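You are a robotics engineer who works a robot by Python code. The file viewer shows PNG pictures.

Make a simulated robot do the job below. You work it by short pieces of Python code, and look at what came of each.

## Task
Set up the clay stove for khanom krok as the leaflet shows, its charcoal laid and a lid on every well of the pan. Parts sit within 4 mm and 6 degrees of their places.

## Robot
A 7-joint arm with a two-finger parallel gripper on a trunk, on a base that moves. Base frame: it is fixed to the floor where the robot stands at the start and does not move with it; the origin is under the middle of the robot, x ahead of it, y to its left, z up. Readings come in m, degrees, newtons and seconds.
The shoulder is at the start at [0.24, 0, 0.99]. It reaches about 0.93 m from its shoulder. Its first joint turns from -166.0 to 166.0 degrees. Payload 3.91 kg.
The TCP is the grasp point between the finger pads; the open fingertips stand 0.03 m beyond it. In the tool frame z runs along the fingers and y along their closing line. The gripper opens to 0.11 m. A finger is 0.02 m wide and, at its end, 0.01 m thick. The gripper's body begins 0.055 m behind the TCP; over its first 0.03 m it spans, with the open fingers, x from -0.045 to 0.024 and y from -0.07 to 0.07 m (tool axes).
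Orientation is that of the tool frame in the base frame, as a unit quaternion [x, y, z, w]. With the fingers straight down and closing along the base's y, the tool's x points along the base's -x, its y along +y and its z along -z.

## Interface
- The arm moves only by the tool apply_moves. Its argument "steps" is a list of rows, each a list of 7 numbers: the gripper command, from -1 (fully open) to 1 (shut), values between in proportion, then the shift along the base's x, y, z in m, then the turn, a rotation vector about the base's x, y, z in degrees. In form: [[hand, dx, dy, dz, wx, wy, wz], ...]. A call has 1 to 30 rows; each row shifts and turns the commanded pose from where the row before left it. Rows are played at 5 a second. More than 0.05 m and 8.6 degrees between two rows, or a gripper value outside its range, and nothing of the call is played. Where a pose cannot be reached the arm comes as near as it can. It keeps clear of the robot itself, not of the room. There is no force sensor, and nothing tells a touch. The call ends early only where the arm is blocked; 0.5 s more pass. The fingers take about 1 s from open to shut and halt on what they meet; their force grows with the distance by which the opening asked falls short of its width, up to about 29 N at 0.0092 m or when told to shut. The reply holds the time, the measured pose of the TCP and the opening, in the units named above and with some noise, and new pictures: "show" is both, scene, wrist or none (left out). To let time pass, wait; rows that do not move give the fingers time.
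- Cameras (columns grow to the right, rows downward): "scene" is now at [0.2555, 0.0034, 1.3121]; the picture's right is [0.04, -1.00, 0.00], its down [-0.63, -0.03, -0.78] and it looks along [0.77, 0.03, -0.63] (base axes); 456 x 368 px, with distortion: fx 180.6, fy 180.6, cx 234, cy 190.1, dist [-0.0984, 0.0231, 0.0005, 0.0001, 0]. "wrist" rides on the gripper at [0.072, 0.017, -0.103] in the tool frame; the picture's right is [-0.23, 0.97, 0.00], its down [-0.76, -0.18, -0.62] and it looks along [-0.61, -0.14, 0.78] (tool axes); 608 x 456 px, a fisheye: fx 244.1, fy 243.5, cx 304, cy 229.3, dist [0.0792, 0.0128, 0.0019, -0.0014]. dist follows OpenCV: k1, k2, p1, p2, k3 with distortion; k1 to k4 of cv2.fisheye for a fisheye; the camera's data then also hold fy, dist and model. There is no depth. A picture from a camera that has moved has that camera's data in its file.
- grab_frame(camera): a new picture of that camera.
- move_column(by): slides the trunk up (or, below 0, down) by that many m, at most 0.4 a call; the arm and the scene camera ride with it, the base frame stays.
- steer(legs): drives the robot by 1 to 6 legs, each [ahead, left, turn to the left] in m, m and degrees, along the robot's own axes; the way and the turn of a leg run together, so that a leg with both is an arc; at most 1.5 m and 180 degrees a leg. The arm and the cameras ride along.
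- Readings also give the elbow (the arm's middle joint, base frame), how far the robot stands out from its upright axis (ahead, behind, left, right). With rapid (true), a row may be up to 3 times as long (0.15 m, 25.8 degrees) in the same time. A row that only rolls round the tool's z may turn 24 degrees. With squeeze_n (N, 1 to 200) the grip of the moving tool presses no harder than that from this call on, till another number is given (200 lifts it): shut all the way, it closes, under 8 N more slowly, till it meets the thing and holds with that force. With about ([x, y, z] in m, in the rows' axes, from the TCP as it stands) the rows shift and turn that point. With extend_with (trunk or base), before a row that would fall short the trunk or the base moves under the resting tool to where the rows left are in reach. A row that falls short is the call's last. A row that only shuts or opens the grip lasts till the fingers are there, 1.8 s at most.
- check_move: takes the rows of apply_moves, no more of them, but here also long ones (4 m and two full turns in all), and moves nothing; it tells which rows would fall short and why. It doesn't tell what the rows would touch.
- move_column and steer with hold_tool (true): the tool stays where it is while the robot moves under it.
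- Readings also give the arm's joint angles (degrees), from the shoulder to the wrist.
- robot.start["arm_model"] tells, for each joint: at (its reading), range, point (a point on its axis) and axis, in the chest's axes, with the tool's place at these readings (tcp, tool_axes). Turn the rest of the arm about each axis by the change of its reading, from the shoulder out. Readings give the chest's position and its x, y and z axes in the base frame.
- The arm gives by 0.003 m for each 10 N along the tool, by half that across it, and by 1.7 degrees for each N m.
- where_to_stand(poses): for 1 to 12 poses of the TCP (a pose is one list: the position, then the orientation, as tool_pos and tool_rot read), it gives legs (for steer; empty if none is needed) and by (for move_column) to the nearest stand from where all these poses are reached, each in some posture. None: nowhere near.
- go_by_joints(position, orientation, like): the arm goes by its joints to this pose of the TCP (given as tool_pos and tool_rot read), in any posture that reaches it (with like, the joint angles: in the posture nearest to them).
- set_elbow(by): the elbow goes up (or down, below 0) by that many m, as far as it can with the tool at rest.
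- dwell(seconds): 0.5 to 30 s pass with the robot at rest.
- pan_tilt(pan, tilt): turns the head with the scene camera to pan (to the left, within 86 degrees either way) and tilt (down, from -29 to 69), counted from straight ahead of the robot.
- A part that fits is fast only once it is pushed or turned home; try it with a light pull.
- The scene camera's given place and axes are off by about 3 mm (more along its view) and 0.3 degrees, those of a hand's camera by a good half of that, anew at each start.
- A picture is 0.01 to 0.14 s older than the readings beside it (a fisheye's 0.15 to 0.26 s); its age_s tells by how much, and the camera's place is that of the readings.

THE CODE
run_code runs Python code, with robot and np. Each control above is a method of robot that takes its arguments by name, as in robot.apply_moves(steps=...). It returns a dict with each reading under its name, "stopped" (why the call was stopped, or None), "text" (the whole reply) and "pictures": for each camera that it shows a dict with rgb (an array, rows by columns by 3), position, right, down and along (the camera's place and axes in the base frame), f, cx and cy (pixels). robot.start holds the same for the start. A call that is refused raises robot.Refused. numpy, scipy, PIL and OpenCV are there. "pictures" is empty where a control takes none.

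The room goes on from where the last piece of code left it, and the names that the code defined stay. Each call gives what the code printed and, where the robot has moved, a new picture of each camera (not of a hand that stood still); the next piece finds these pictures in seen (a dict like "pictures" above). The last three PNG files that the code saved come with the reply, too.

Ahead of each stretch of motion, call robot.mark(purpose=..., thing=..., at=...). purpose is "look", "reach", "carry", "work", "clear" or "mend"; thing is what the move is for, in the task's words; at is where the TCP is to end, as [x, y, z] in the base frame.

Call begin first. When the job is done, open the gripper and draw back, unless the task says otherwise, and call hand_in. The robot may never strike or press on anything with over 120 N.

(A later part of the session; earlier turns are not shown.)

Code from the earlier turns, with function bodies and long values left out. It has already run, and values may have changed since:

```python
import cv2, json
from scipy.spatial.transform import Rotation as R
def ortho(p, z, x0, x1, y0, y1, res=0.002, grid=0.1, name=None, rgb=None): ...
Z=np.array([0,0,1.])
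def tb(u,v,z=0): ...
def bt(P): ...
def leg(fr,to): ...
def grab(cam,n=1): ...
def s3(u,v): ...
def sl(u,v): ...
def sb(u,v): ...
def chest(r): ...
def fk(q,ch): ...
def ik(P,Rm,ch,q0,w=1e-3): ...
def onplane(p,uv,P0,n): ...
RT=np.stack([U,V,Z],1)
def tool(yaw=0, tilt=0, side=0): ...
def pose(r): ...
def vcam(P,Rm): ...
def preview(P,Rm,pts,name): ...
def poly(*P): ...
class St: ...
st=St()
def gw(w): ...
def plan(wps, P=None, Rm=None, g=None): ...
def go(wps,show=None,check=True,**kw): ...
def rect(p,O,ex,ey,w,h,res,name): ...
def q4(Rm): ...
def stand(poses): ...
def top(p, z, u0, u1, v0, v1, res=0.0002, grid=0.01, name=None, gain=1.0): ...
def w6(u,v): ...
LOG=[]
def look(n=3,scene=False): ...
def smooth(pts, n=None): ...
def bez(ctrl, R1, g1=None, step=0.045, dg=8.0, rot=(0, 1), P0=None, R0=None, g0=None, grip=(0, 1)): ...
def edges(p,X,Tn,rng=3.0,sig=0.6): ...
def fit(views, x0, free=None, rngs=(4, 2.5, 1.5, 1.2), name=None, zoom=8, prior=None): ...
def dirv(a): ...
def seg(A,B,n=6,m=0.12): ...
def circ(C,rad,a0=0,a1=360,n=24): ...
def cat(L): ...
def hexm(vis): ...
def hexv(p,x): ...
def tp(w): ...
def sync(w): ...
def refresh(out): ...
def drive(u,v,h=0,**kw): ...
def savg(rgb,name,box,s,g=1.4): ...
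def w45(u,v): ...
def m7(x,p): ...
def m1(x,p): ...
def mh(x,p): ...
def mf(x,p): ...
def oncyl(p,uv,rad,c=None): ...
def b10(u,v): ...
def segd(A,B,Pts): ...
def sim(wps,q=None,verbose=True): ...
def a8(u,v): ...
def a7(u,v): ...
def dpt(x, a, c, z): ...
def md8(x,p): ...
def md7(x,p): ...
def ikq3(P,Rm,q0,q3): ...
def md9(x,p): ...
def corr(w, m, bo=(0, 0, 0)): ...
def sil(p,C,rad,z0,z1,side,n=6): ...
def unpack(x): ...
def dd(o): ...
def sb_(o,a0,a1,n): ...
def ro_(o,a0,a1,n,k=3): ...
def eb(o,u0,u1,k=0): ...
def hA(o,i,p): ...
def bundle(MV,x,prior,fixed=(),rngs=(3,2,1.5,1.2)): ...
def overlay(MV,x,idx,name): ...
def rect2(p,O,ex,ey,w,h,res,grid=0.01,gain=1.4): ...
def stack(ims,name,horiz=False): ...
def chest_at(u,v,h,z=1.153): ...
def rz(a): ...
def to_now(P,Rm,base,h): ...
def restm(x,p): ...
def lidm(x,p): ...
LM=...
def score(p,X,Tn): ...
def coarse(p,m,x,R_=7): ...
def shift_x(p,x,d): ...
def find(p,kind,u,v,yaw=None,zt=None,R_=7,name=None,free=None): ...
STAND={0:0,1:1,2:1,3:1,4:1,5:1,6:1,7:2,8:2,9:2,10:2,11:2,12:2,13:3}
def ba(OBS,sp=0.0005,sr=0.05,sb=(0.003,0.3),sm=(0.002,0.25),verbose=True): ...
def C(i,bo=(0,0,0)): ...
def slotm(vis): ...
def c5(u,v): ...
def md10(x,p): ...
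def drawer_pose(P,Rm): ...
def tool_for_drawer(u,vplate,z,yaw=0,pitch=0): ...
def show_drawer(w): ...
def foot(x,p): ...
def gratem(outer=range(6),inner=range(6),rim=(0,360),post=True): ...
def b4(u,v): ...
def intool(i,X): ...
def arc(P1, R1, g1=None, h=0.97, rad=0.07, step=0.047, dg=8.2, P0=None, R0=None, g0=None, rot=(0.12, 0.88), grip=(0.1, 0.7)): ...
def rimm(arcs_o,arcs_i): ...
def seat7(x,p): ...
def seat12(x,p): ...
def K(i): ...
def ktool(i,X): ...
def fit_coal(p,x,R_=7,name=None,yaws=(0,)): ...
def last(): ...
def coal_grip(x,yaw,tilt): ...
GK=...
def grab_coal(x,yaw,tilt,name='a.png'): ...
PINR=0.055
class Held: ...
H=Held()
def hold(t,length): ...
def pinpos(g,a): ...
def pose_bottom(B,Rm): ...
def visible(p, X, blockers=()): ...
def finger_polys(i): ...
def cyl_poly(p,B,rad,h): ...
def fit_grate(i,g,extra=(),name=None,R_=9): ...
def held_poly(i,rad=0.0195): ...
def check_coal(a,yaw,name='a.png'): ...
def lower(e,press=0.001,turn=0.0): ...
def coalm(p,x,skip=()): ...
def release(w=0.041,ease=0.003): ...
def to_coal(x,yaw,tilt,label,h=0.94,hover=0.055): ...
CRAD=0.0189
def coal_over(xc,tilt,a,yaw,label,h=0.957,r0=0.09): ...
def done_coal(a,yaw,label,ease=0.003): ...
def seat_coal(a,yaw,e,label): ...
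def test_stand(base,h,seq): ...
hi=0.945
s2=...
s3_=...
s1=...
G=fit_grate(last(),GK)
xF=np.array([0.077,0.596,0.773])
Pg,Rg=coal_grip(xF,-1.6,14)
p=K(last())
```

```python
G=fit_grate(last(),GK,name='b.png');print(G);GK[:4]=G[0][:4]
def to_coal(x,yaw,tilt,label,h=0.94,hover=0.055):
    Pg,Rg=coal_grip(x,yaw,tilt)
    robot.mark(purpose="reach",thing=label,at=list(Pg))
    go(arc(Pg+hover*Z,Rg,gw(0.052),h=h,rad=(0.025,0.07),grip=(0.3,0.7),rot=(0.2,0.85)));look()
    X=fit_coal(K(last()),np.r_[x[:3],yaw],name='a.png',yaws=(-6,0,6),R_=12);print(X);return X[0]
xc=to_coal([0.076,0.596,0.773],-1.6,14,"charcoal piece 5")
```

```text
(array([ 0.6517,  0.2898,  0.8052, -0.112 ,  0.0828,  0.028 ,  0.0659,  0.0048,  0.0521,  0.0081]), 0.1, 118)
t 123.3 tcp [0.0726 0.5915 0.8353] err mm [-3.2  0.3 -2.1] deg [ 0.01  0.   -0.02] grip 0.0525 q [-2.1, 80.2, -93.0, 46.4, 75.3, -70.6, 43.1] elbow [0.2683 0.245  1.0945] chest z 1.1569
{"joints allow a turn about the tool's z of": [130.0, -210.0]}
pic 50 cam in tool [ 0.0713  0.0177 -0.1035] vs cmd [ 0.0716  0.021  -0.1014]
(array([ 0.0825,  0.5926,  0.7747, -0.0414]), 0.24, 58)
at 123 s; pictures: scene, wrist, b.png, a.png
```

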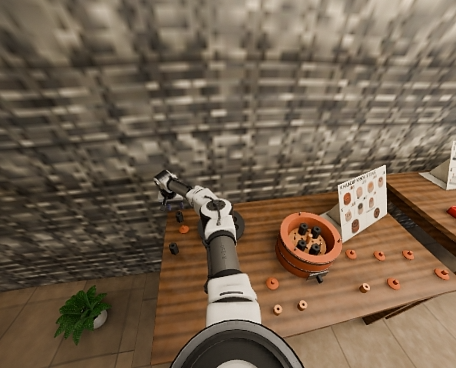

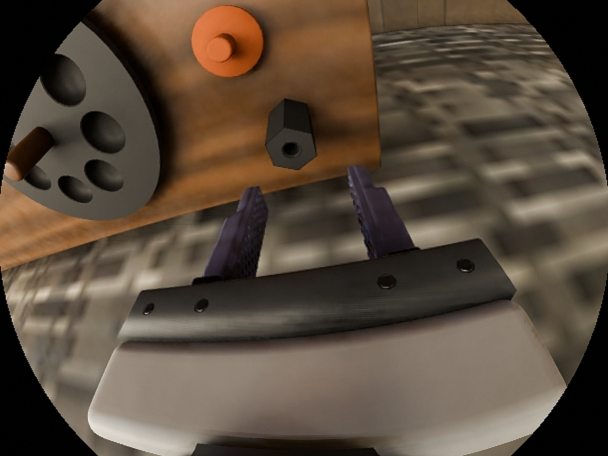

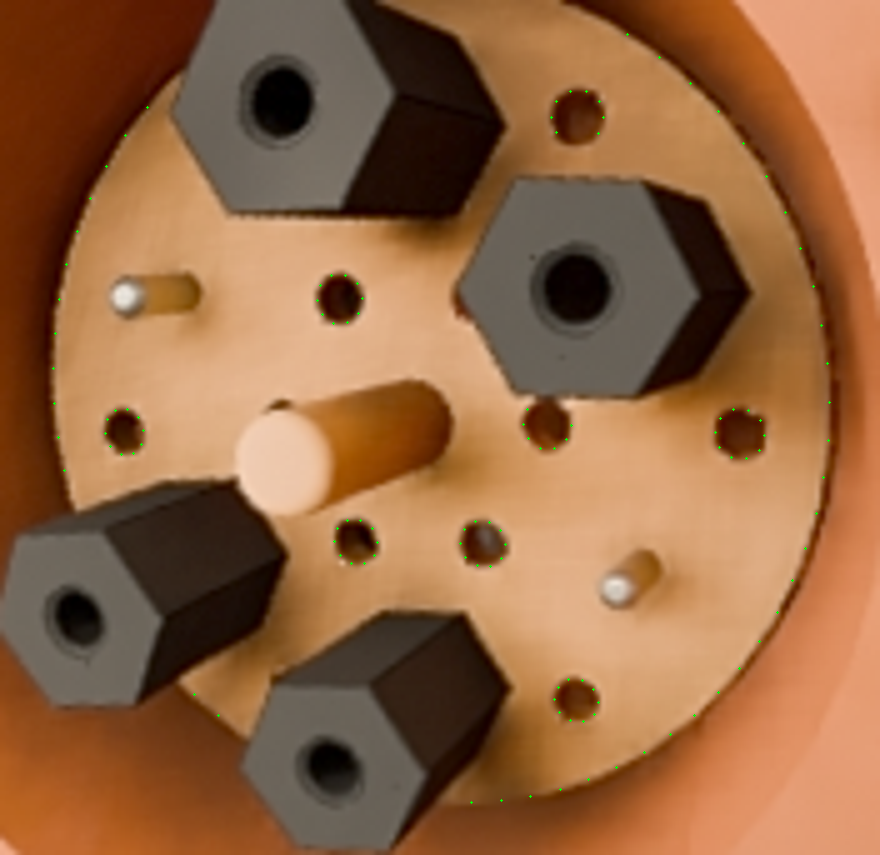

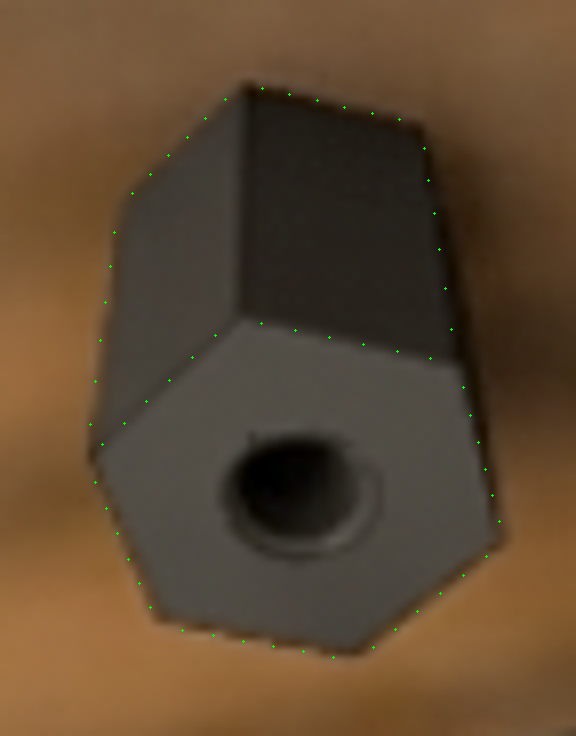

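```python
def hexv(p,x):
    C_=tb(x[0],x[1],x[5]);d=p['position']-C_;N=dirv(x[3]+60+60*np.arange(6))
    return (p,hexm([i for i in range(6) if (d@N[i]-0.0164)/np.linalg.norm(d)>0.01]))
xc=fit_coal(K(last()),xc)[0];print(xc)
a,yaw=150,-30
g,e=coal_over(xc,14,a,yaw,"charcoal piece 5, onto the grate's back left pin",r0=0.11)
```

```text
[ 0.0822  0.5922  0.7753 -0.2636]
t 125.3 tcp [0.0813 0.5895 0.7822] err mm [-0.9  2.1 -2.5] deg [0.05 0.06 0.22] grip 0.0324 q [-2.9, 75.5, -92.9, 42.6, 73.1, -66.3, 39.6] elbow [0.2599 0.2385 1.0634] chest z 1.157
{"joints allow a turn about the tool's z of": [130.0, -210.0]}
pic 51 cam in tool [ 0.0709  0.0162 -0.1038] vs cmd [ 0.0696  0.0167 -0.1008]
held (array([ 0.0822,  0.5902,  0.7747, -1.3036]), 0.18, 50) top in tool [-0.0003  0.      0.0104]
t 129.3 tcp [0.6049 0.314  0.8902] err mm [ 2.2 -1.  -3. ] deg [ 0.15 -0.01  0.18] grip 0.0324 q [81.8, 84.1, -95.4, 102.1, 73.6, -75.2, 42.1] elbow [ 0.6113 -0.0897  1.1173] chest z 1.1584
{"joints allow a turn about the tool's z of": [160.0, -210.0]}
pic 52 cam in tool [ 0.0715  0.0175 -0.1051] vs cmd [ 0.0723  0.0147 -0.102 ]
grate [ 0.651   0.2911  0.8039 -0.0715] (0.12, 92) | coal in tool [-0.0006  0.0002  0.0107] yaw -30.0 lean [0.  0.1] | bottom - pin foot, mm [ 0.8 -1.1 29.3]
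at 129 s; pictures: scene, wrist, b.png, a.png
```

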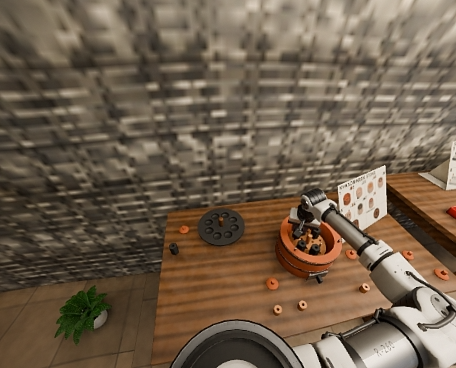

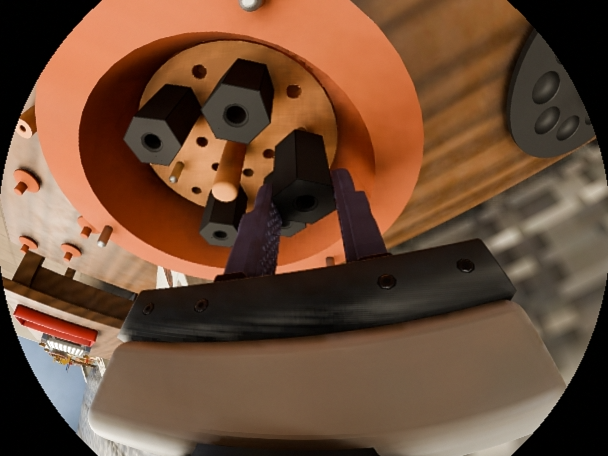

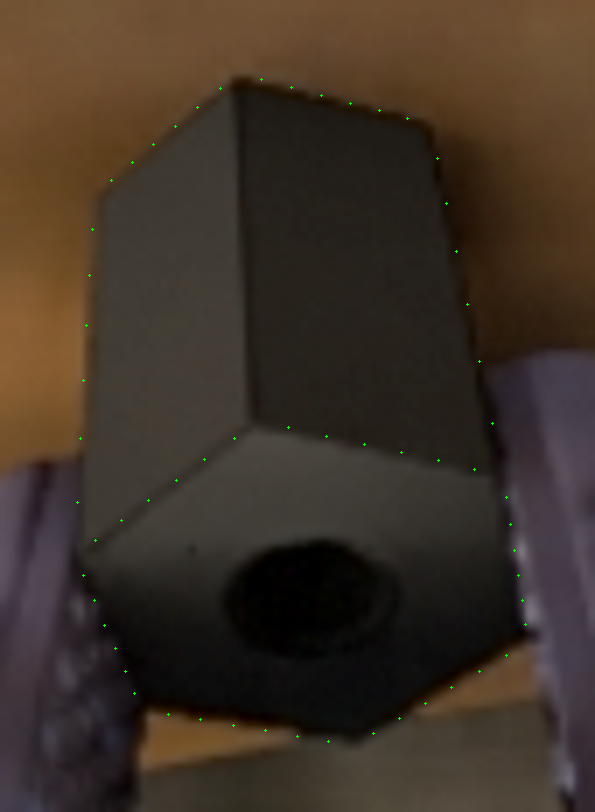

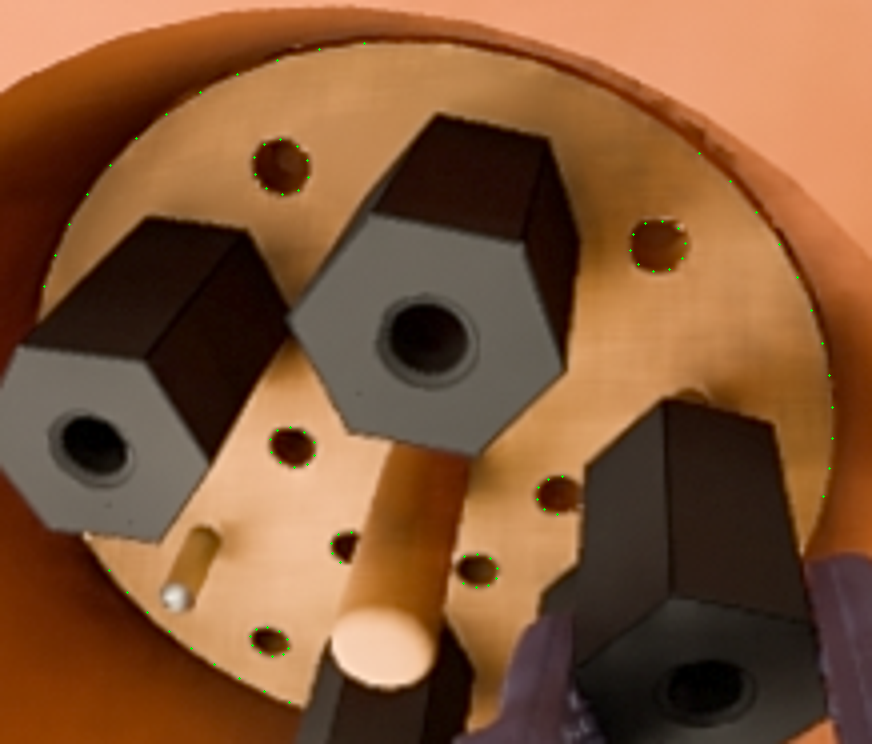

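```python
seat_coal(a,yaw,e,"charcoal piece 5")
xc=to_coal([0.063,0.397,0.774],11,0,"charcoal piece 6")
```

```text
t 130.7 tcp [0.6018 0.3156 0.8639] err mm [-0.1 -0.5  1.5] deg [ 0.29 -0.34  0.15] grip 0.0324 q [81.3, 82.8, -97.9, 101.5, 71.5, -73.1, 42.9] elbow [ 0.6107 -0.0863  1.105 ] chest z 1.1576
{"joints allow a turn about the tool's z of": [170.0, -220.0]}
pic 53 cam in tool [ 0.07    0.0179 -0.1045] vs cmd [ 0.071   0.0177 -0.1055]
grate [ 0.6525  0.2911  0.8016 -0.1257] (0.18, 65) | coal in tool [-0.0009  0.0001  0.0106] yaw -30.5 lean [0.3 0.4] | bottom - pin foot, mm [-1.3  0.3  0.8]
t 131.5 tcp [0.5999 0.3156 0.8622] err mm [-2.1 -0.5 -2.2] deg [-0.03 -0.17  0.26] grip 0.0415 q [80.9, 82.8, -98.0, 101.3, 71.6, -73.4, 43.0] elbow [ 0.6091 -0.0801  1.1066] chest z 1.1561
{"joints allow a turn about the tool's z of": [170.0, -220.0]}
pic 54 cam in tool [ 0.0694  0.0177 -0.1041] vs cmd [ 0.0716  0.0191 -0.1022]
released: yaw -30.1 top - pin foot [-1.4896  0.5759 50.7557] 0.0415
t 135.1 tcp [0.062  0.3984 0.8369] err mm [-1.   1.4 -2.1] deg [ 0.05 -0.16 -0.16] grip 0.0517 q [15.1, 80.9, -97.5, 90.5, 80.6, -82.9, 55.7] elbow [0.3736 0.2229 1.0929] chest z 1.1542
{"joints allow a turn about the tool's z of": [120.0, -220.0]}
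pic 55 cam in tool [ 0.0712  0.0185 -0.1044] vs cmd [ 0.0696  0.0197 -0.1022]
(array([0.0629, 0.398 , 0.7715, 9.5457]), 0.19, 58)
at 135 s; pictures: scene, wrist, b.png, c.png, a.png
```

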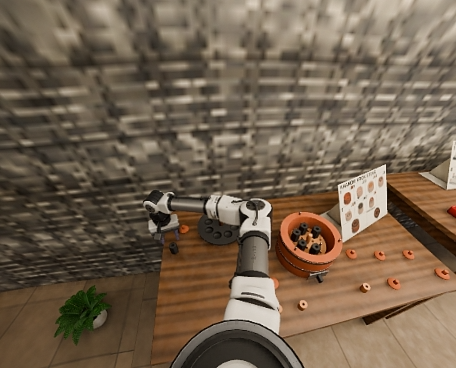

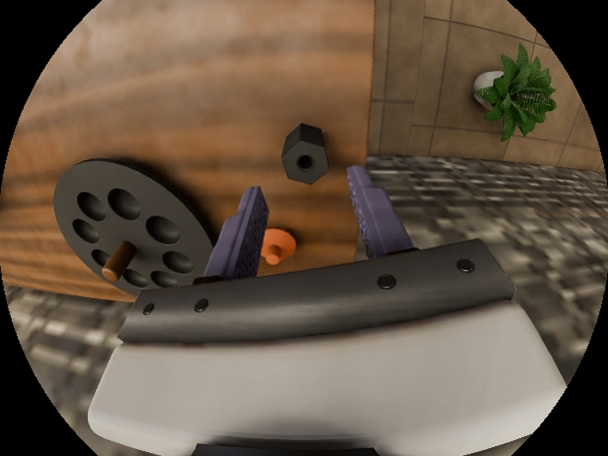

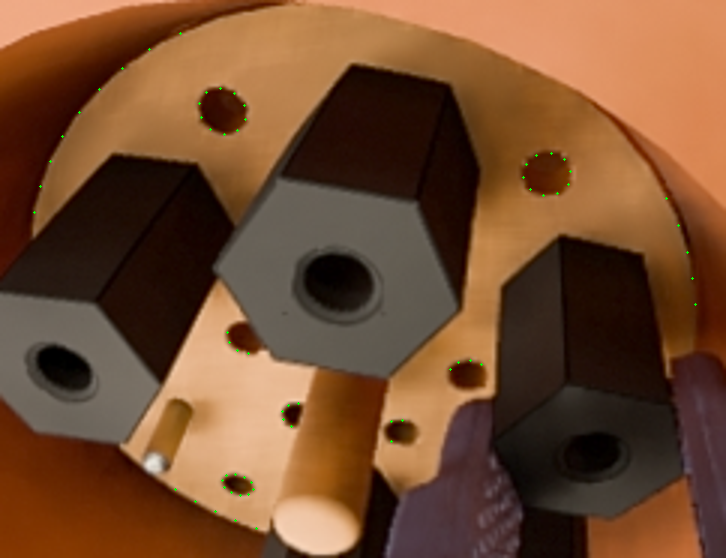

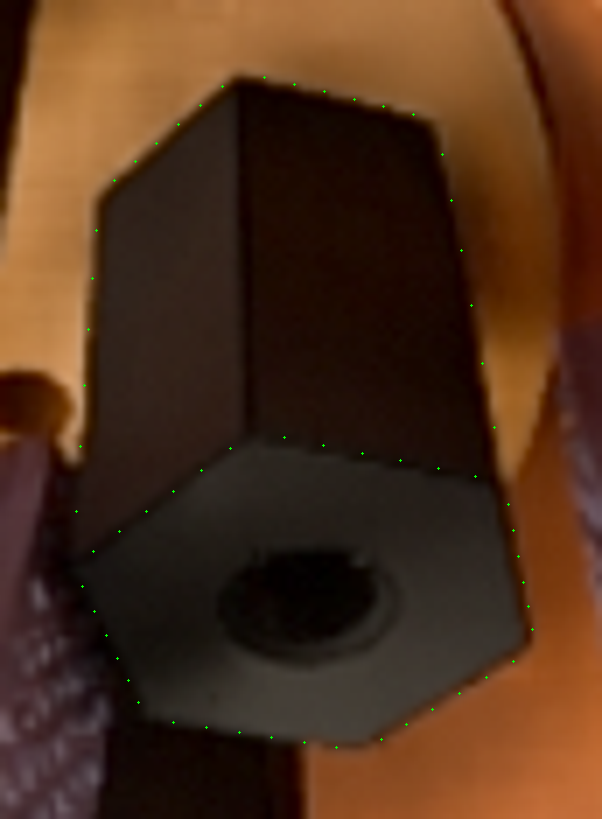

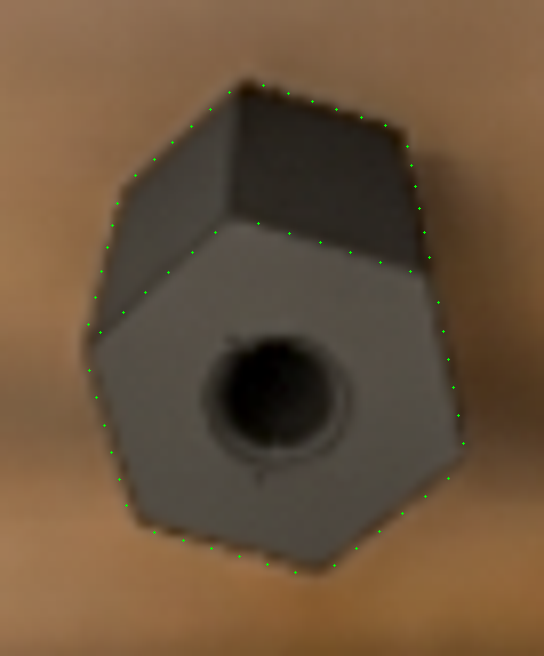

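```python
GK[:4]=[0.6520,0.2910,0.8035,-0.1]
a,yaw=330,-30
g,e=coal_over(xc,0,a,yaw,"charcoal piece 6, onto the grate's front right pin",r0=0.11)
```

```text
t 137.4 tcp [0.0613 0.3969 0.779 ] err mm [-1.6 -1.1 -2.5] deg [ 0.21  0.14 -0.09] grip 0.0323 q [14.5, 76.0, -101.0, 87.1, 76.3, -78.4, 55.7] elbow [0.3687 0.218  1.0644] chest z 1.1567
{"joints allow a turn about the tool's z of": [120.0, -230.0]}
pic 56 cam in tool [ 0.071   0.0171 -0.1039] vs cmd [ 0.0722  0.0188 -0.1011]
held (array([0.0625, 0.3994, 0.7746, 7.4185]), 0.3, 54) top in tool [-0.0014  0.0001  0.007 ]
t 141.7 tcp [0.6988 0.2655 0.8863] err mm [-0.2  3.2 -2.2] deg [0.09 0.08 0.23] grip 0.0324 q [81.3, 84.7, -93.2, 82.9, 85.1, -86.2, 21.7] elbow [ 0.6113 -0.0852  1.1176] chest z 1.1528
{"joints allow a turn about the tool's z of": [150.0, -190.0]}
pic 57 cam in tool [ 0.0723  0.0176 -0.106 ] vs cmd [ 0.0698  0.0188 -0.1038]
grate [0.653  0.288  0.8046 0.1321] (0.19, 88) | coal in tool [-0.0006  0.0006  0.0044] yaw -29.8 lean [ 0.  -0.2] | bottom - pin foot, mm [-1.1  2.7 26.9]
at 142 s; pictures: scene, wrist, b.png, a.png
```

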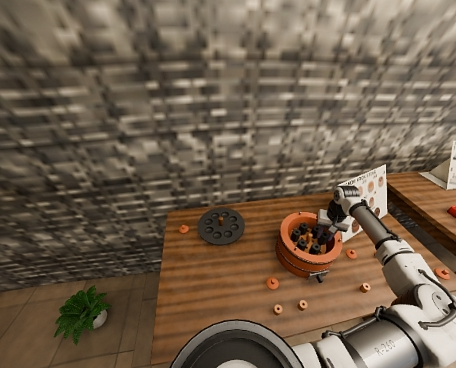

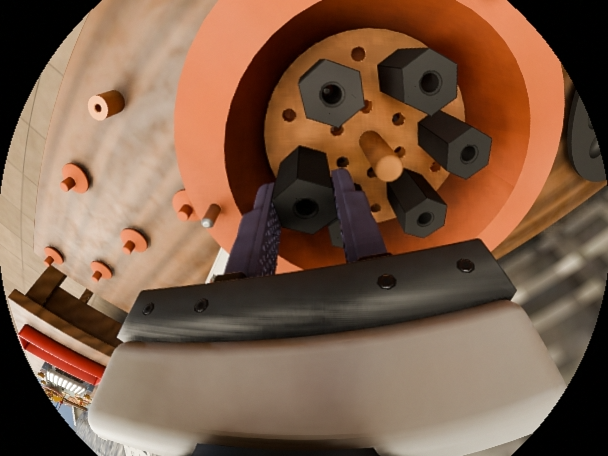

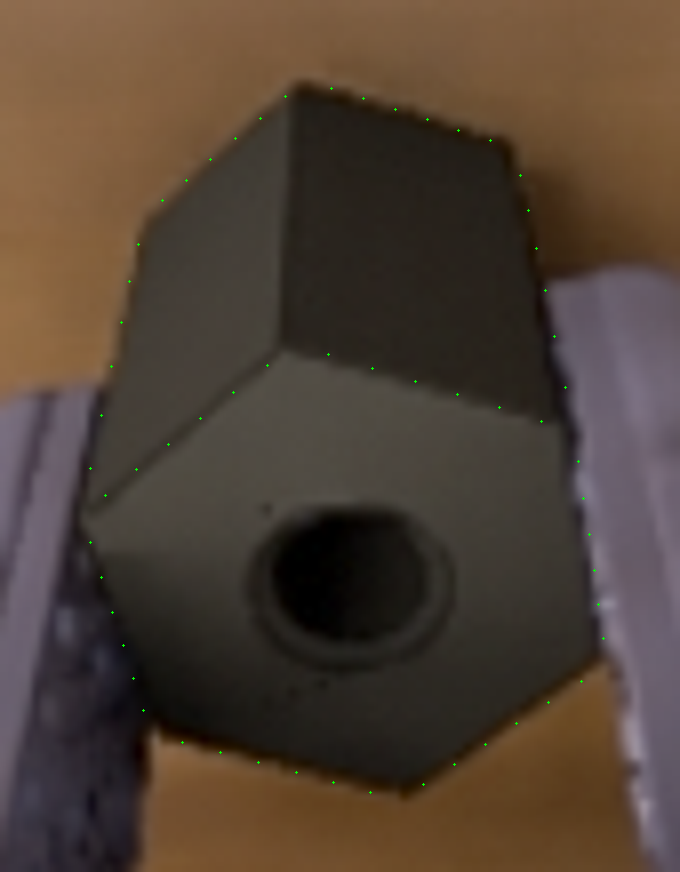

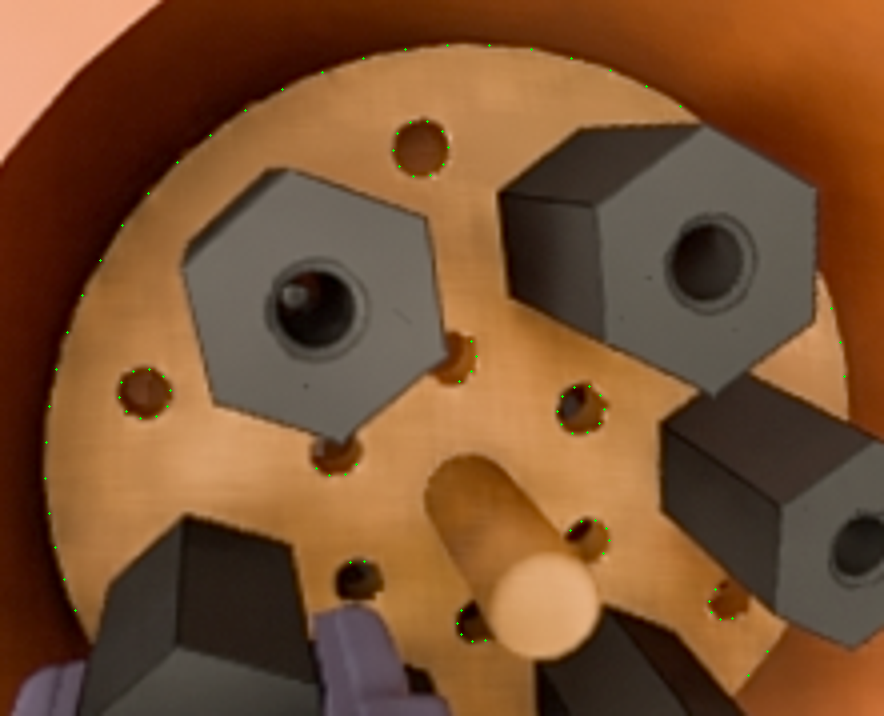

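```python
def patch_shift(i,j,box):
    a=cv2.cvtColor(LOG[i]['rgb'],cv2.COLOR_RGB2GRAY).astype(np.float32);b_=cv2.cvtColor(LOG[j]['rgb'],cv2.COLOR_RGB2GRAY).astype(np.float32)
    x0,y0,x1,y1=box;up=lambda im:cv2.resize(im,None,fx=5,fy=5,interpolation=cv2.INTER_CUBIC)
    res=cv2.matchTemplate(up(b_[y0-5:y1+5,x0-5:x1+5]),up(a[y0:y1,x0:x1]),cv2.TM_CCOEFF_NORMED);_,v,_,l=cv2.minMaxLoc(res);return np.array(l)/5-5,round(v,2)
sh=patch_shift(56,57,(290,193,322,221));print(sh)
assert np.abs(sh[0]).max()<0.9
e2=e*[0.85,0.85,1]
seat_coal(a,yaw,e2,"charcoal piece 6")
```

```text
(array([0.2, 0. ]), 0.95)
t 142.9 tcp [0.6991 0.2615 0.861 ] err mm [-0.8  1.6  0.9] deg [ 0.08 -0.09  0.08] grip 0.0321 q [81.7, 82.3, -94.5, 82.7, 82.8, -84.5, 21.4] elbow [ 0.6107 -0.0873  1.1028] chest z 1.153
{"joints allow a turn about the tool's z of": [150.0, -190.0]}
pic 58 cam in tool [ 0.072   0.0176 -0.1041] vs cmd [ 0.0713  0.019  -0.1049]
grate [0.6532 0.2894 0.8018 0.1315] (0.2, 72) | coal in tool [-0.0015  0.0001  0.0068] yaw -30.7 lean [ 0.2 -0.1] | bottom - pin foot, mm [-0.2 -0.9  1.3]
t 143.9 tcp [0.6995 0.2605 0.8601] err mm [-0.4  0.6 -2. ] deg [ 0.08 -0.09  0.08] grip 0.0414 q [82.0, 82.3, -94.5, 83.0, 82.7, -84.5, 21.4] elbow [ 0.6134 -0.0868  1.1034] chest z 1.1527
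{"joints allow a turn about the tool's z of": [150.0, -190.0]}
pic 59 cam in tool [ 0.0732  0.0178 -0.1045] vs cmd [ 0.0732  0.0184 -0.1023]
released: yaw -30.0 top - pin foot [-0.3559 -0.7999 49.6943] 0.0414
at 144 s; pictures: scene, wrist, b.png, c.png
```

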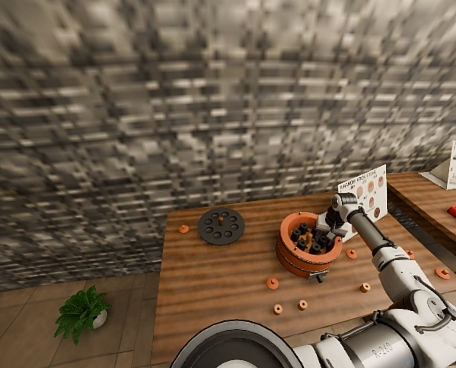

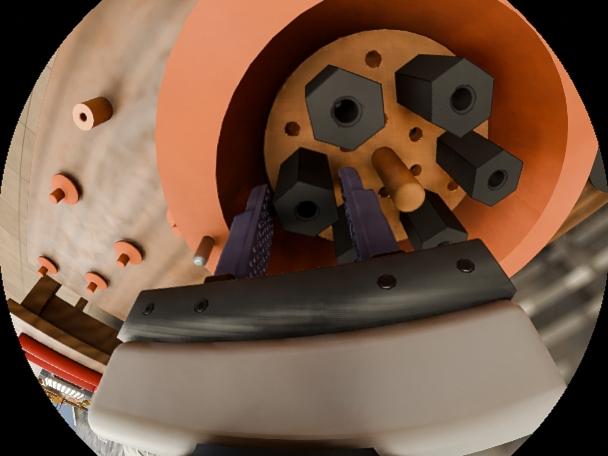

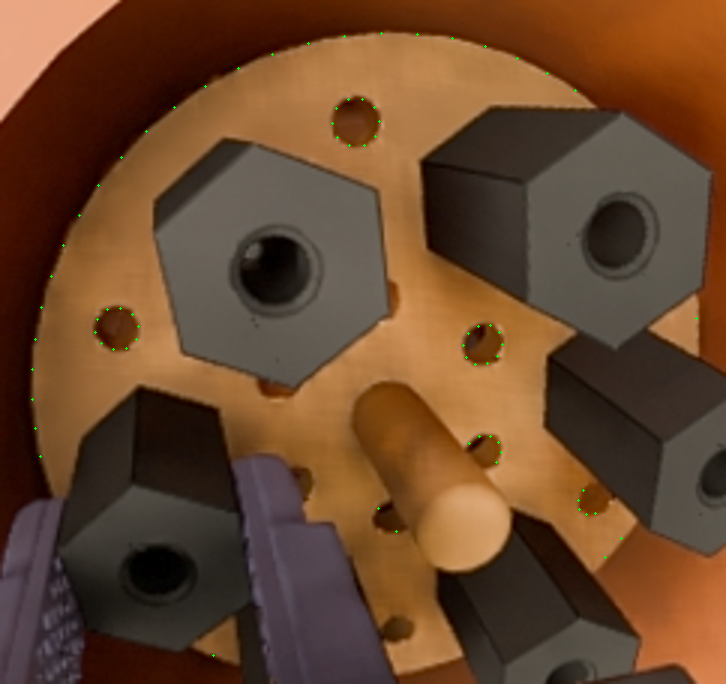

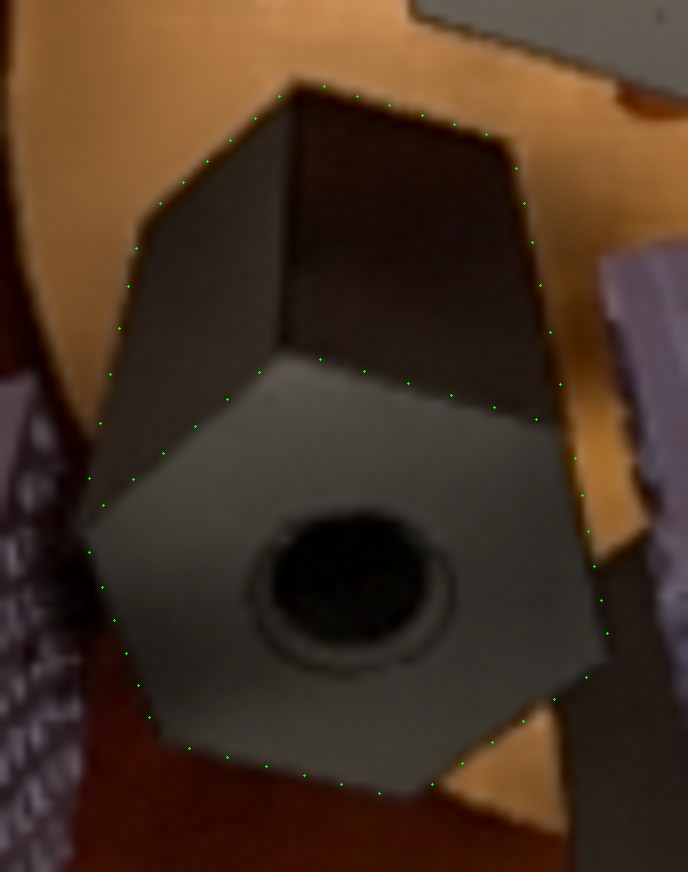

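```python
RPR=0.113;RPA={'L':210.,'R':330.,'B':90.}
RESTS=[]
def rimpin(s,k): return tb(*s[:3])+RPR*dirv(RPA[k]+s[3])
def fit_rim(i,s,extra=(),name=None,R_=9,p=None,outer=True):
    p=K(i) if p is None else p
    def model(s):
        Xi=circ(tb(*s[:3]),0.0978,n=90)[0];Xo=circ(tb(*s[:3]),0.128,n=90)[0]
        bl=finger_polys(i)+list(extra)+[cyl_poly(p,rimpin(s,k),0.0145 if k in RESTS else 0.004,0.033 if k in RESTS else 0.02) for k in RPA]
        ki=visible(p,Xi,bl);ko=visible(p,Xo,bl)
        # the outer edge only where it is a silhouette
        N=dirv(np.linspace(0,360,90,endpoint=False));ko&=((p['position']-Xo)*N).sum(1)<-0.004
        def m(x,p):
            A=circ(tb(*x[:3]),0.0978,n=90);B=circ(tb(*x[:3]),0.128,n=90);return np.r_[A[0][ki],B[0][ko]],np.r_[A[1][ki],B[1][ko]]
        return m
    s=np.array(s,float);d,_=coarse(p,model(s),s,R_);s=shift_x(p,s,d)
    s=fit([(p,model(s))],s,free=[0,1,2],rngs=(4,3,2))[0]
    return fit([(p,model(s))],s,free=[0,1,2],rngs=(1.5,1.2),name=name)
def pinm(x,p):
    u,v,z,rad=x;c=np.array([u,v]);d=bt(p['position'])[:2]-c;a=np.degrees(np.arctan2(d[1],d[0]))
    return cat([sil(p,c,rad,z+.001,z+.015,1,6),sil(p,c,rad,z+.001,z+.015,-1,6),circ(tb(u,v,z),rad,a-60,a+80,6)])
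SK=np.array([0.652,0.2915,0.862,0.0])
res={k:[] for k in RPA}
for i in (23,24,29,35,36,40,45,49,52,57):
    S=fit_rim(i,SK,[cyl_poly(K(i),tb(0.653,0.292,0.866),0.085,0.014)] if i==23 else []);s=S[0];out=[]
    for k in RPA:
        F=rimpin(s,k);p=K(i)
        if not visible(p,np.array([F,F+0.02*Z]),finger_polys(i)).all() or np.linalg.norm((p['position']-F)[:2])<0.04: continue
        x=[*bt(F),0.003];d,_=coarse(p,pinm,x,3);X=fit([(p,pinm)],shift_x(p,x,d),free=[0,1,3],rngs=(1.5,1.2))
        dd_=X[0][:2]-s[:2];res[k].append(dd_);out.append('%s r%.4f a%.2f w%.4f'%(k,np.hypot(*dd_),np.degrees(np.arctan2(dd_[1],dd_[0]))%360,X[0][3]))
    print(i,s[:3],S[1:],out)
savg(LOG[24]['rgb'],'a.png',(490,50,560,100),14)
savg(LOG[16]['rgb'],'b.png',(450,5,565,110),8)
```

```text
23 [0.6542 0.2933 0.8634] (0.1, 110) ['L r0.1131 a209.88 w0.0039', 'R r0.1132 a329.95 w0.0039']
24 [0.6534 0.2936 0.8613] (0.11, 77) ['L r0.1131 a210.19 w0.0033', 'R r0.1132 a329.92 w0.0039']
29 [0.6529 0.2928 0.8625] (0.1, 85) ['L r0.1123 a210.49 w0.0030']
35 [0.6543 0.2923 0.8591] (0.11, 94) ['L r0.1138 a210.34 w0.0030']
36 [0.6559 0.2934 0.8564] (0.22, 85) ['L r0.1138 a210.38 w0.0030']
40 [0.6532 0.2937 0.8604] (0.1, 101) ['L r0.1134 a210.30 w0.0031', 'R r0.1130 a329.85 w0.0038']
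45 [0.6529 0.2929 0.8641] (0.09, 78) ['L r0.1127 a210.50 w0.0030']
49 [0.652  0.2906 0.8632] (0.1, 109) ['B r0.1133 a89.65 w0.0038']
52 [0.6512 0.2919 0.8619] (0.1, 108) ['R r0.1133 a329.92 w0.0038']
57 [0.6533 0.2888 0.8627] (0.1, 78) ['R r0.1132 a329.80 w0.0039']
at 144 s; pictures: a.png, b.png
```

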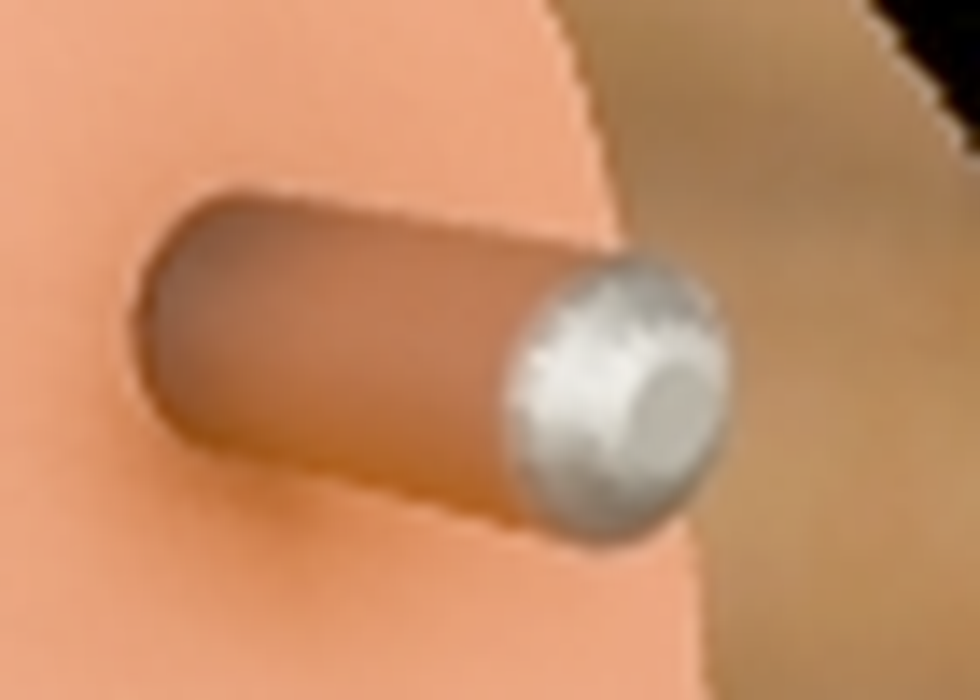

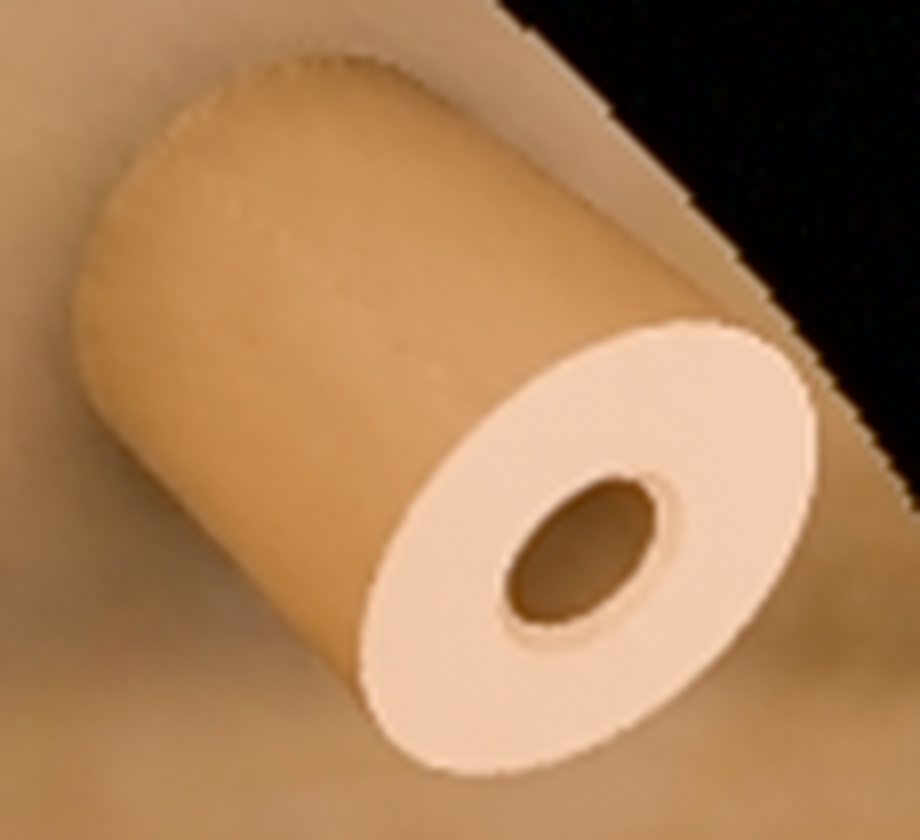

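```python
RH=0.0322;RR=0.0141;RDEPTH=0.018
def restm2(x,p): return restm([x[0],x[1],x[2],RR,x[2]-RH],p)
def fit_rest(i,x,R_=12,name=None,masked=True):
    p=K(i);x=np.array(x[:3],float)
    d,_=coarse(p,restm2,x,R_);x=shift_x(p,x,d)
    x=fit([(p,restm2)],x,rngs=(3,2,1.5))[0]
    return fit([(p,restm2)],x,rngs=(1.5,1.2),name=name)
def rest_grip(x,yaw):
    return tb(x[0],x[1],x[2]-RDEPTH+0.03),tool(yaw)
def to_rest(x,yaw,label,h=0.94,hover=0.055,rad=(0.025,0.07)):
    Pg,Rg=rest_grip(x,yaw)
    robot.mark(purpose="reach",thing=label,at=list(Pg))
    go(arc(Pg+hover*Z,Rg,gw(0.048),h=h,rad=rad,grip=(0.35,0.7),rot=(0.2,0.85)));look()
    X=fit_rest(last(),x,name='a.png');print(X);return X[0]
xr=to_rest([0.827,0.074,0.755],-30,"pan rest 1")
```

```text
t 146.4 tcp [0.8263 0.0744 0.8183] err mm [-0.7  0.4 -3.7] deg [0.09 0.08 0.23] grip 0.0474 q [100.0, 79.1, -96.6, 74.4, 81.3, -80.8, -4.5] elbow [ 0.6003 -0.1977  1.0859] chest z 1.1585
{"joints allow a turn about the tool's z of": [180.0, -160.0]}
pic 60 cam in tool [ 0.0726  0.018  -0.1049] vs cmd [ 0.0728  0.0183 -0.1012]
(array([0.8297, 0.0764, 0.7554]), 0.1, 39)
at 146 s; pictures: scene, wrist, a.png
```

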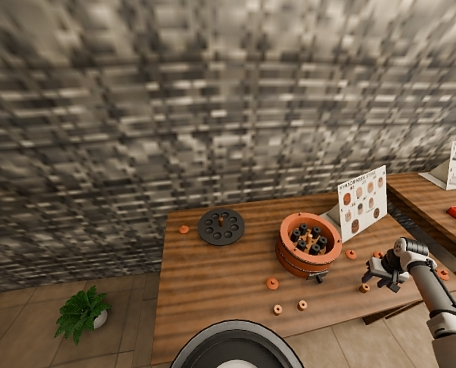

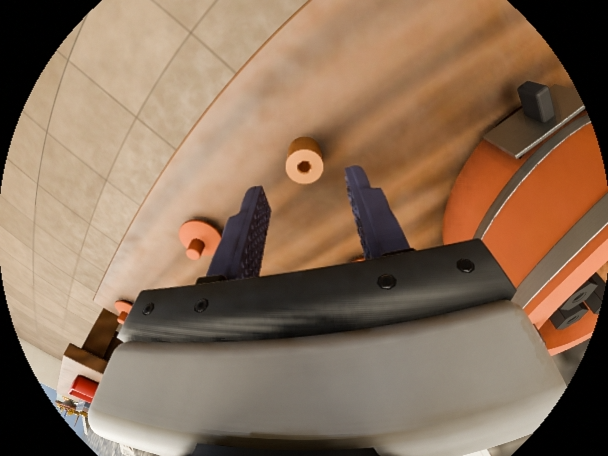

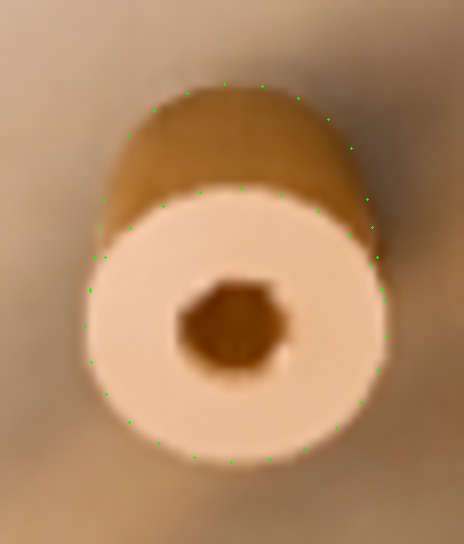

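```python
RPH=0.0195
def check_rest(k,name='a.png'):
    i=last();S=fit_rim(i,SK,[held_poly(i,0.0145)],name=name)
    P=LOG[i]['cmd'][0];Rm=tp(LOG[i])[1];X=fit_rest(i,bt(P+Rm@H.top),R_=1.5)
    e=(P+Rm@H.bot-rimpin(S[0],k))@RT
    print('rim',S[0][:3],S[1:],'| rest in tool',ktool(i,tb(*X[0])),'lean',np.round(np.degrees((Rm@H.ax)@RT)[:2],1),'| bottom - pin foot, mm',np.round(e*1000,1))
    return S[0],e
def rest_over(x,yaw,k,label,h=0.945,r0=0.09):
    Pg,Rg=rest_grip(x,yaw)
    go([(Pg+0.022*Z,Rg,None,0.04),(Pg,Rg,None,0.022),(None,None,1.0)],squeeze_n=12);look();i=last()
    X=fit_rest(i,x,R_=5,name='b.png');t=ktool(i,tb(*X[0]));print('held',X,t);hold(t,RH)
    Pp=pose_bottom(rimpin(SK,k)+(RPH+0.008)*Z,Rg)
    robot.mark(purpose="carry",thing=label,at=list(Pp-0.0275*Z))
    go(arc(Pp,Rg,h=max(h,Pp[2]+0.018),rad=(r0,0.018)));look();return check_rest(k)
SK=np.array([0.6527,0.2905,0.862,0.0])
s_,e=rest_over(xr,-30,'R',"pan rest 1, onto the right rim pin",r0=0.06)
```

```text
t 148.9 tcp [0.8283 0.0768 0.767 ] err mm [-1.4  0.4 -0.4] deg [0.09 0.08 0.08] grip 0.0257 q [97.6, 75.6, -99.1, 69.1, 79.6, -76.6, -6.3] elbow [ 0.5967 -0.1833  1.0619] chest z 1.1559
{"joints allow a turn about the tool's z of": [180.0, -160.0]}
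pic 61 cam in tool [ 0.0713  0.0174 -0.1046] vs cmd [ 0.0717  0.0185 -0.1042]
held (array([0.8292, 0.0755, 0.7535]), 0.09, 35) [ 0.001  -0.0001  0.0139]
t 151.2 tcp [0.7498 0.236  0.9333] err mm [-1.2  1.1 -2.3] deg [0.09 0.08 0.08] grip 0.0257 q [83.6, 87.1, -89.5, 77.2, 87.2, -89.8, 13.4] elbow [ 0.6142 -0.1006  1.1436] chest z 1.1587
{"joints allow a turn about the tool's z of": [160.0, -180.0]}
pic 62 cam in tool [ 0.0727  0.0175 -0.1034] vs cmd [ 0.0724  0.0188 -0.1011]
rim [0.6533 0.291  0.8645] (0.1, 99) | rest in tool [ 0.0009 -0.0001  0.0141] lean [-0. -0.] | bottom - pin foot, mm [-0.7 -0.5 25. ]
at 151 s; pictures: scene, wrist, b.png, a.png
```

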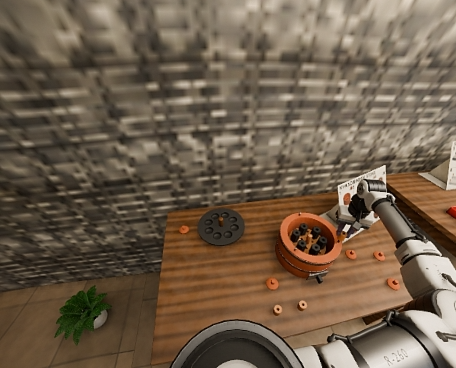

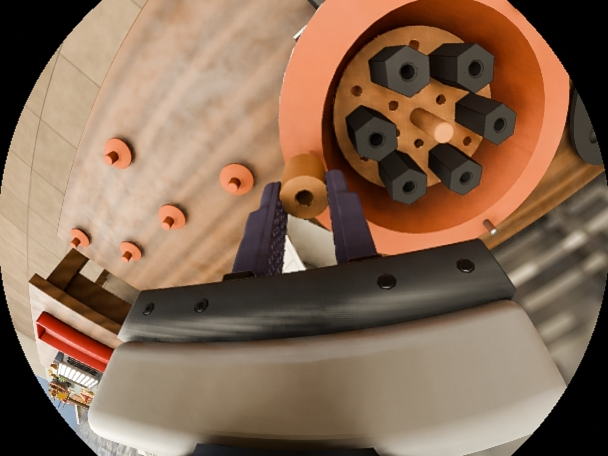

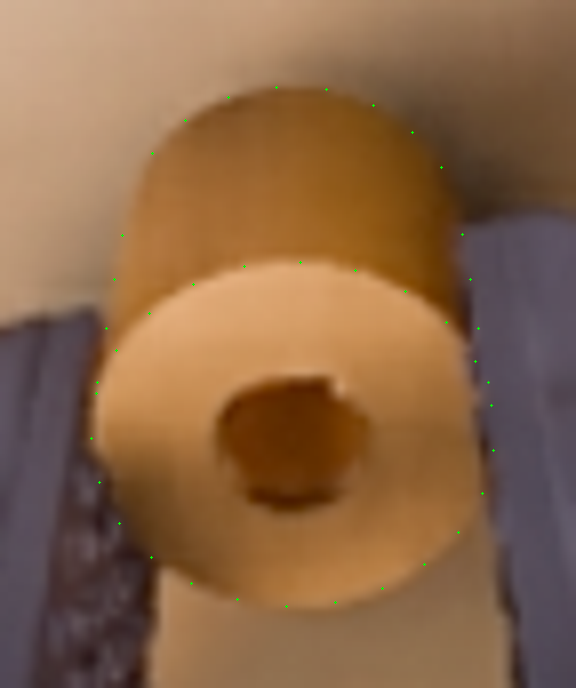

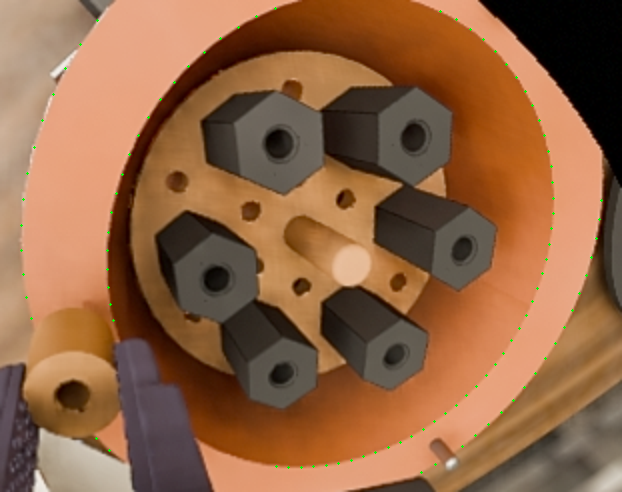

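```python
def audit_coals(i):
    S=fit_rim(i,SK,[held_poly(i,0.0145)])[0];p=K(i)
    def topm(x,p):
        Vx=tb(*x[:3])+CRAD*dirv(x[3]+30+60*np.arange(7));return cat([seg(Vx[j],Vx[j+1]) for j in range(6)])
    for a in range(30,360,60):
        n=tb(S[0],S[1],S[2]-0.008)+PINR*dirv(a);x=np.r_[bt(n),30]
        X=fit([(p,topm)],x,free=[0,1,3],rngs=(3,2,1.2));print(a,np.round((X[0][:2]-x[:2])*1000,1),round(X[0][3],1),X[1],end=' | ')
    print()
audit_coals(last())
r=lower(e*[0.8,0.8,1],press=0.002);look();s_,e=check_rest('R')
```

```text
30 [-0.3 -1.5] 32.1 0.35 | 90 [-0.8 -0.3] 30.0 0.11 | 150 [-1.9  0.4] 30.2 0.09 | 210 [-0.4  0.4] 29.5 0.24 | 270 [-1.5 -0.9] 31.2 0.23 | 330 [-1.1 -1.5] 30.8 0.19 | 
t 152.6 tcp [0.7513 0.2367 0.9065] err mm [-0.3  1.4 -2.1] deg [0.   0.   0.08] grip 0.0257 q [83.4, 85.8, -91.6, 76.7, 86.2, -87.4, 13.3] elbow [ 0.6181 -0.0984  1.1278] chest z 1.1575
{"joints allow a turn about the tool's z of": [160.0, -180.0]}
pic 63 cam in tool [ 0.071   0.0186 -0.1042] vs cmd [ 0.07    0.0194 -0.1021]
rim [0.6533 0.2903 0.8642] (0.1, 64) | rest in tool [ 0.001  -0.0001  0.014 ] lean [ 0.1 -0. ] | bottom - pin foot, mm [ 0.   0.5 -1.6]
at 153 s; pictures: scene, wrist, a.png
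```

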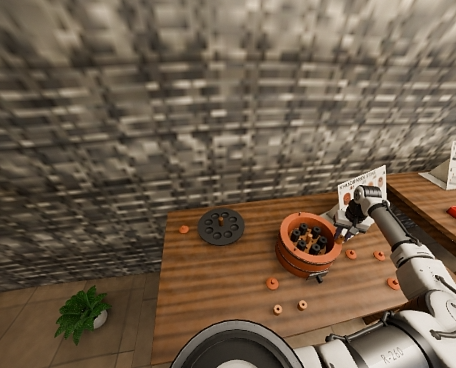

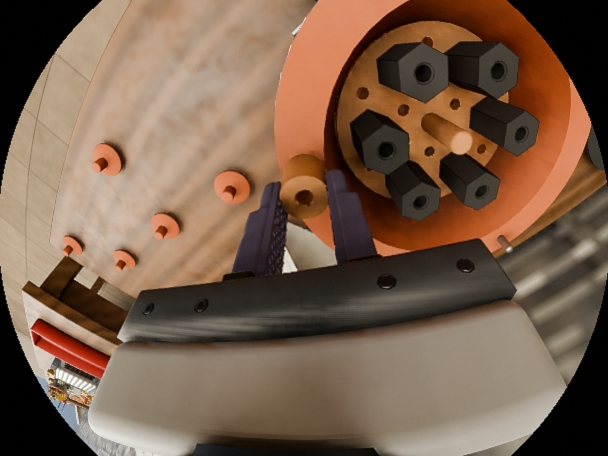

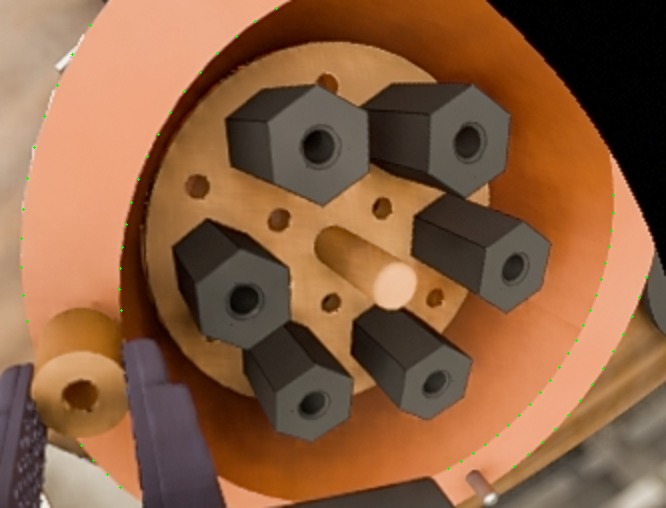

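```python
r=go([(st.P-0.0025*Z,None,None)]);look();s_,e=check_rest('R')
```

```text
t 153.0 tcp [0.7514 0.2368 0.9062] err mm [-0.2  1.5  0.1] deg [0.09 0.08 0.08] grip 0.0257 q [83.3, 85.7, -91.6, 76.5, 86.2, -87.4, 13.2] elbow [ 0.6144 -0.0987  1.1313] chest z 1.1576
{"joints allow a turn about the tool's z of": [160.0, -180.0]}
pic 64 cam in tool [ 0.0712  0.0186 -0.1042] vs cmd [ 0.0701  0.0191 -0.1043]
rim [0.6532 0.2903 0.862 ] (0.1, 64) | rest in tool [ 0.0011 -0.0001  0.0138] lean [0. 0.] | bottom - pin foot, mm [ 0.   0.6 -2. ]
at 153 s; pictures: scene, wrist, a.png
```

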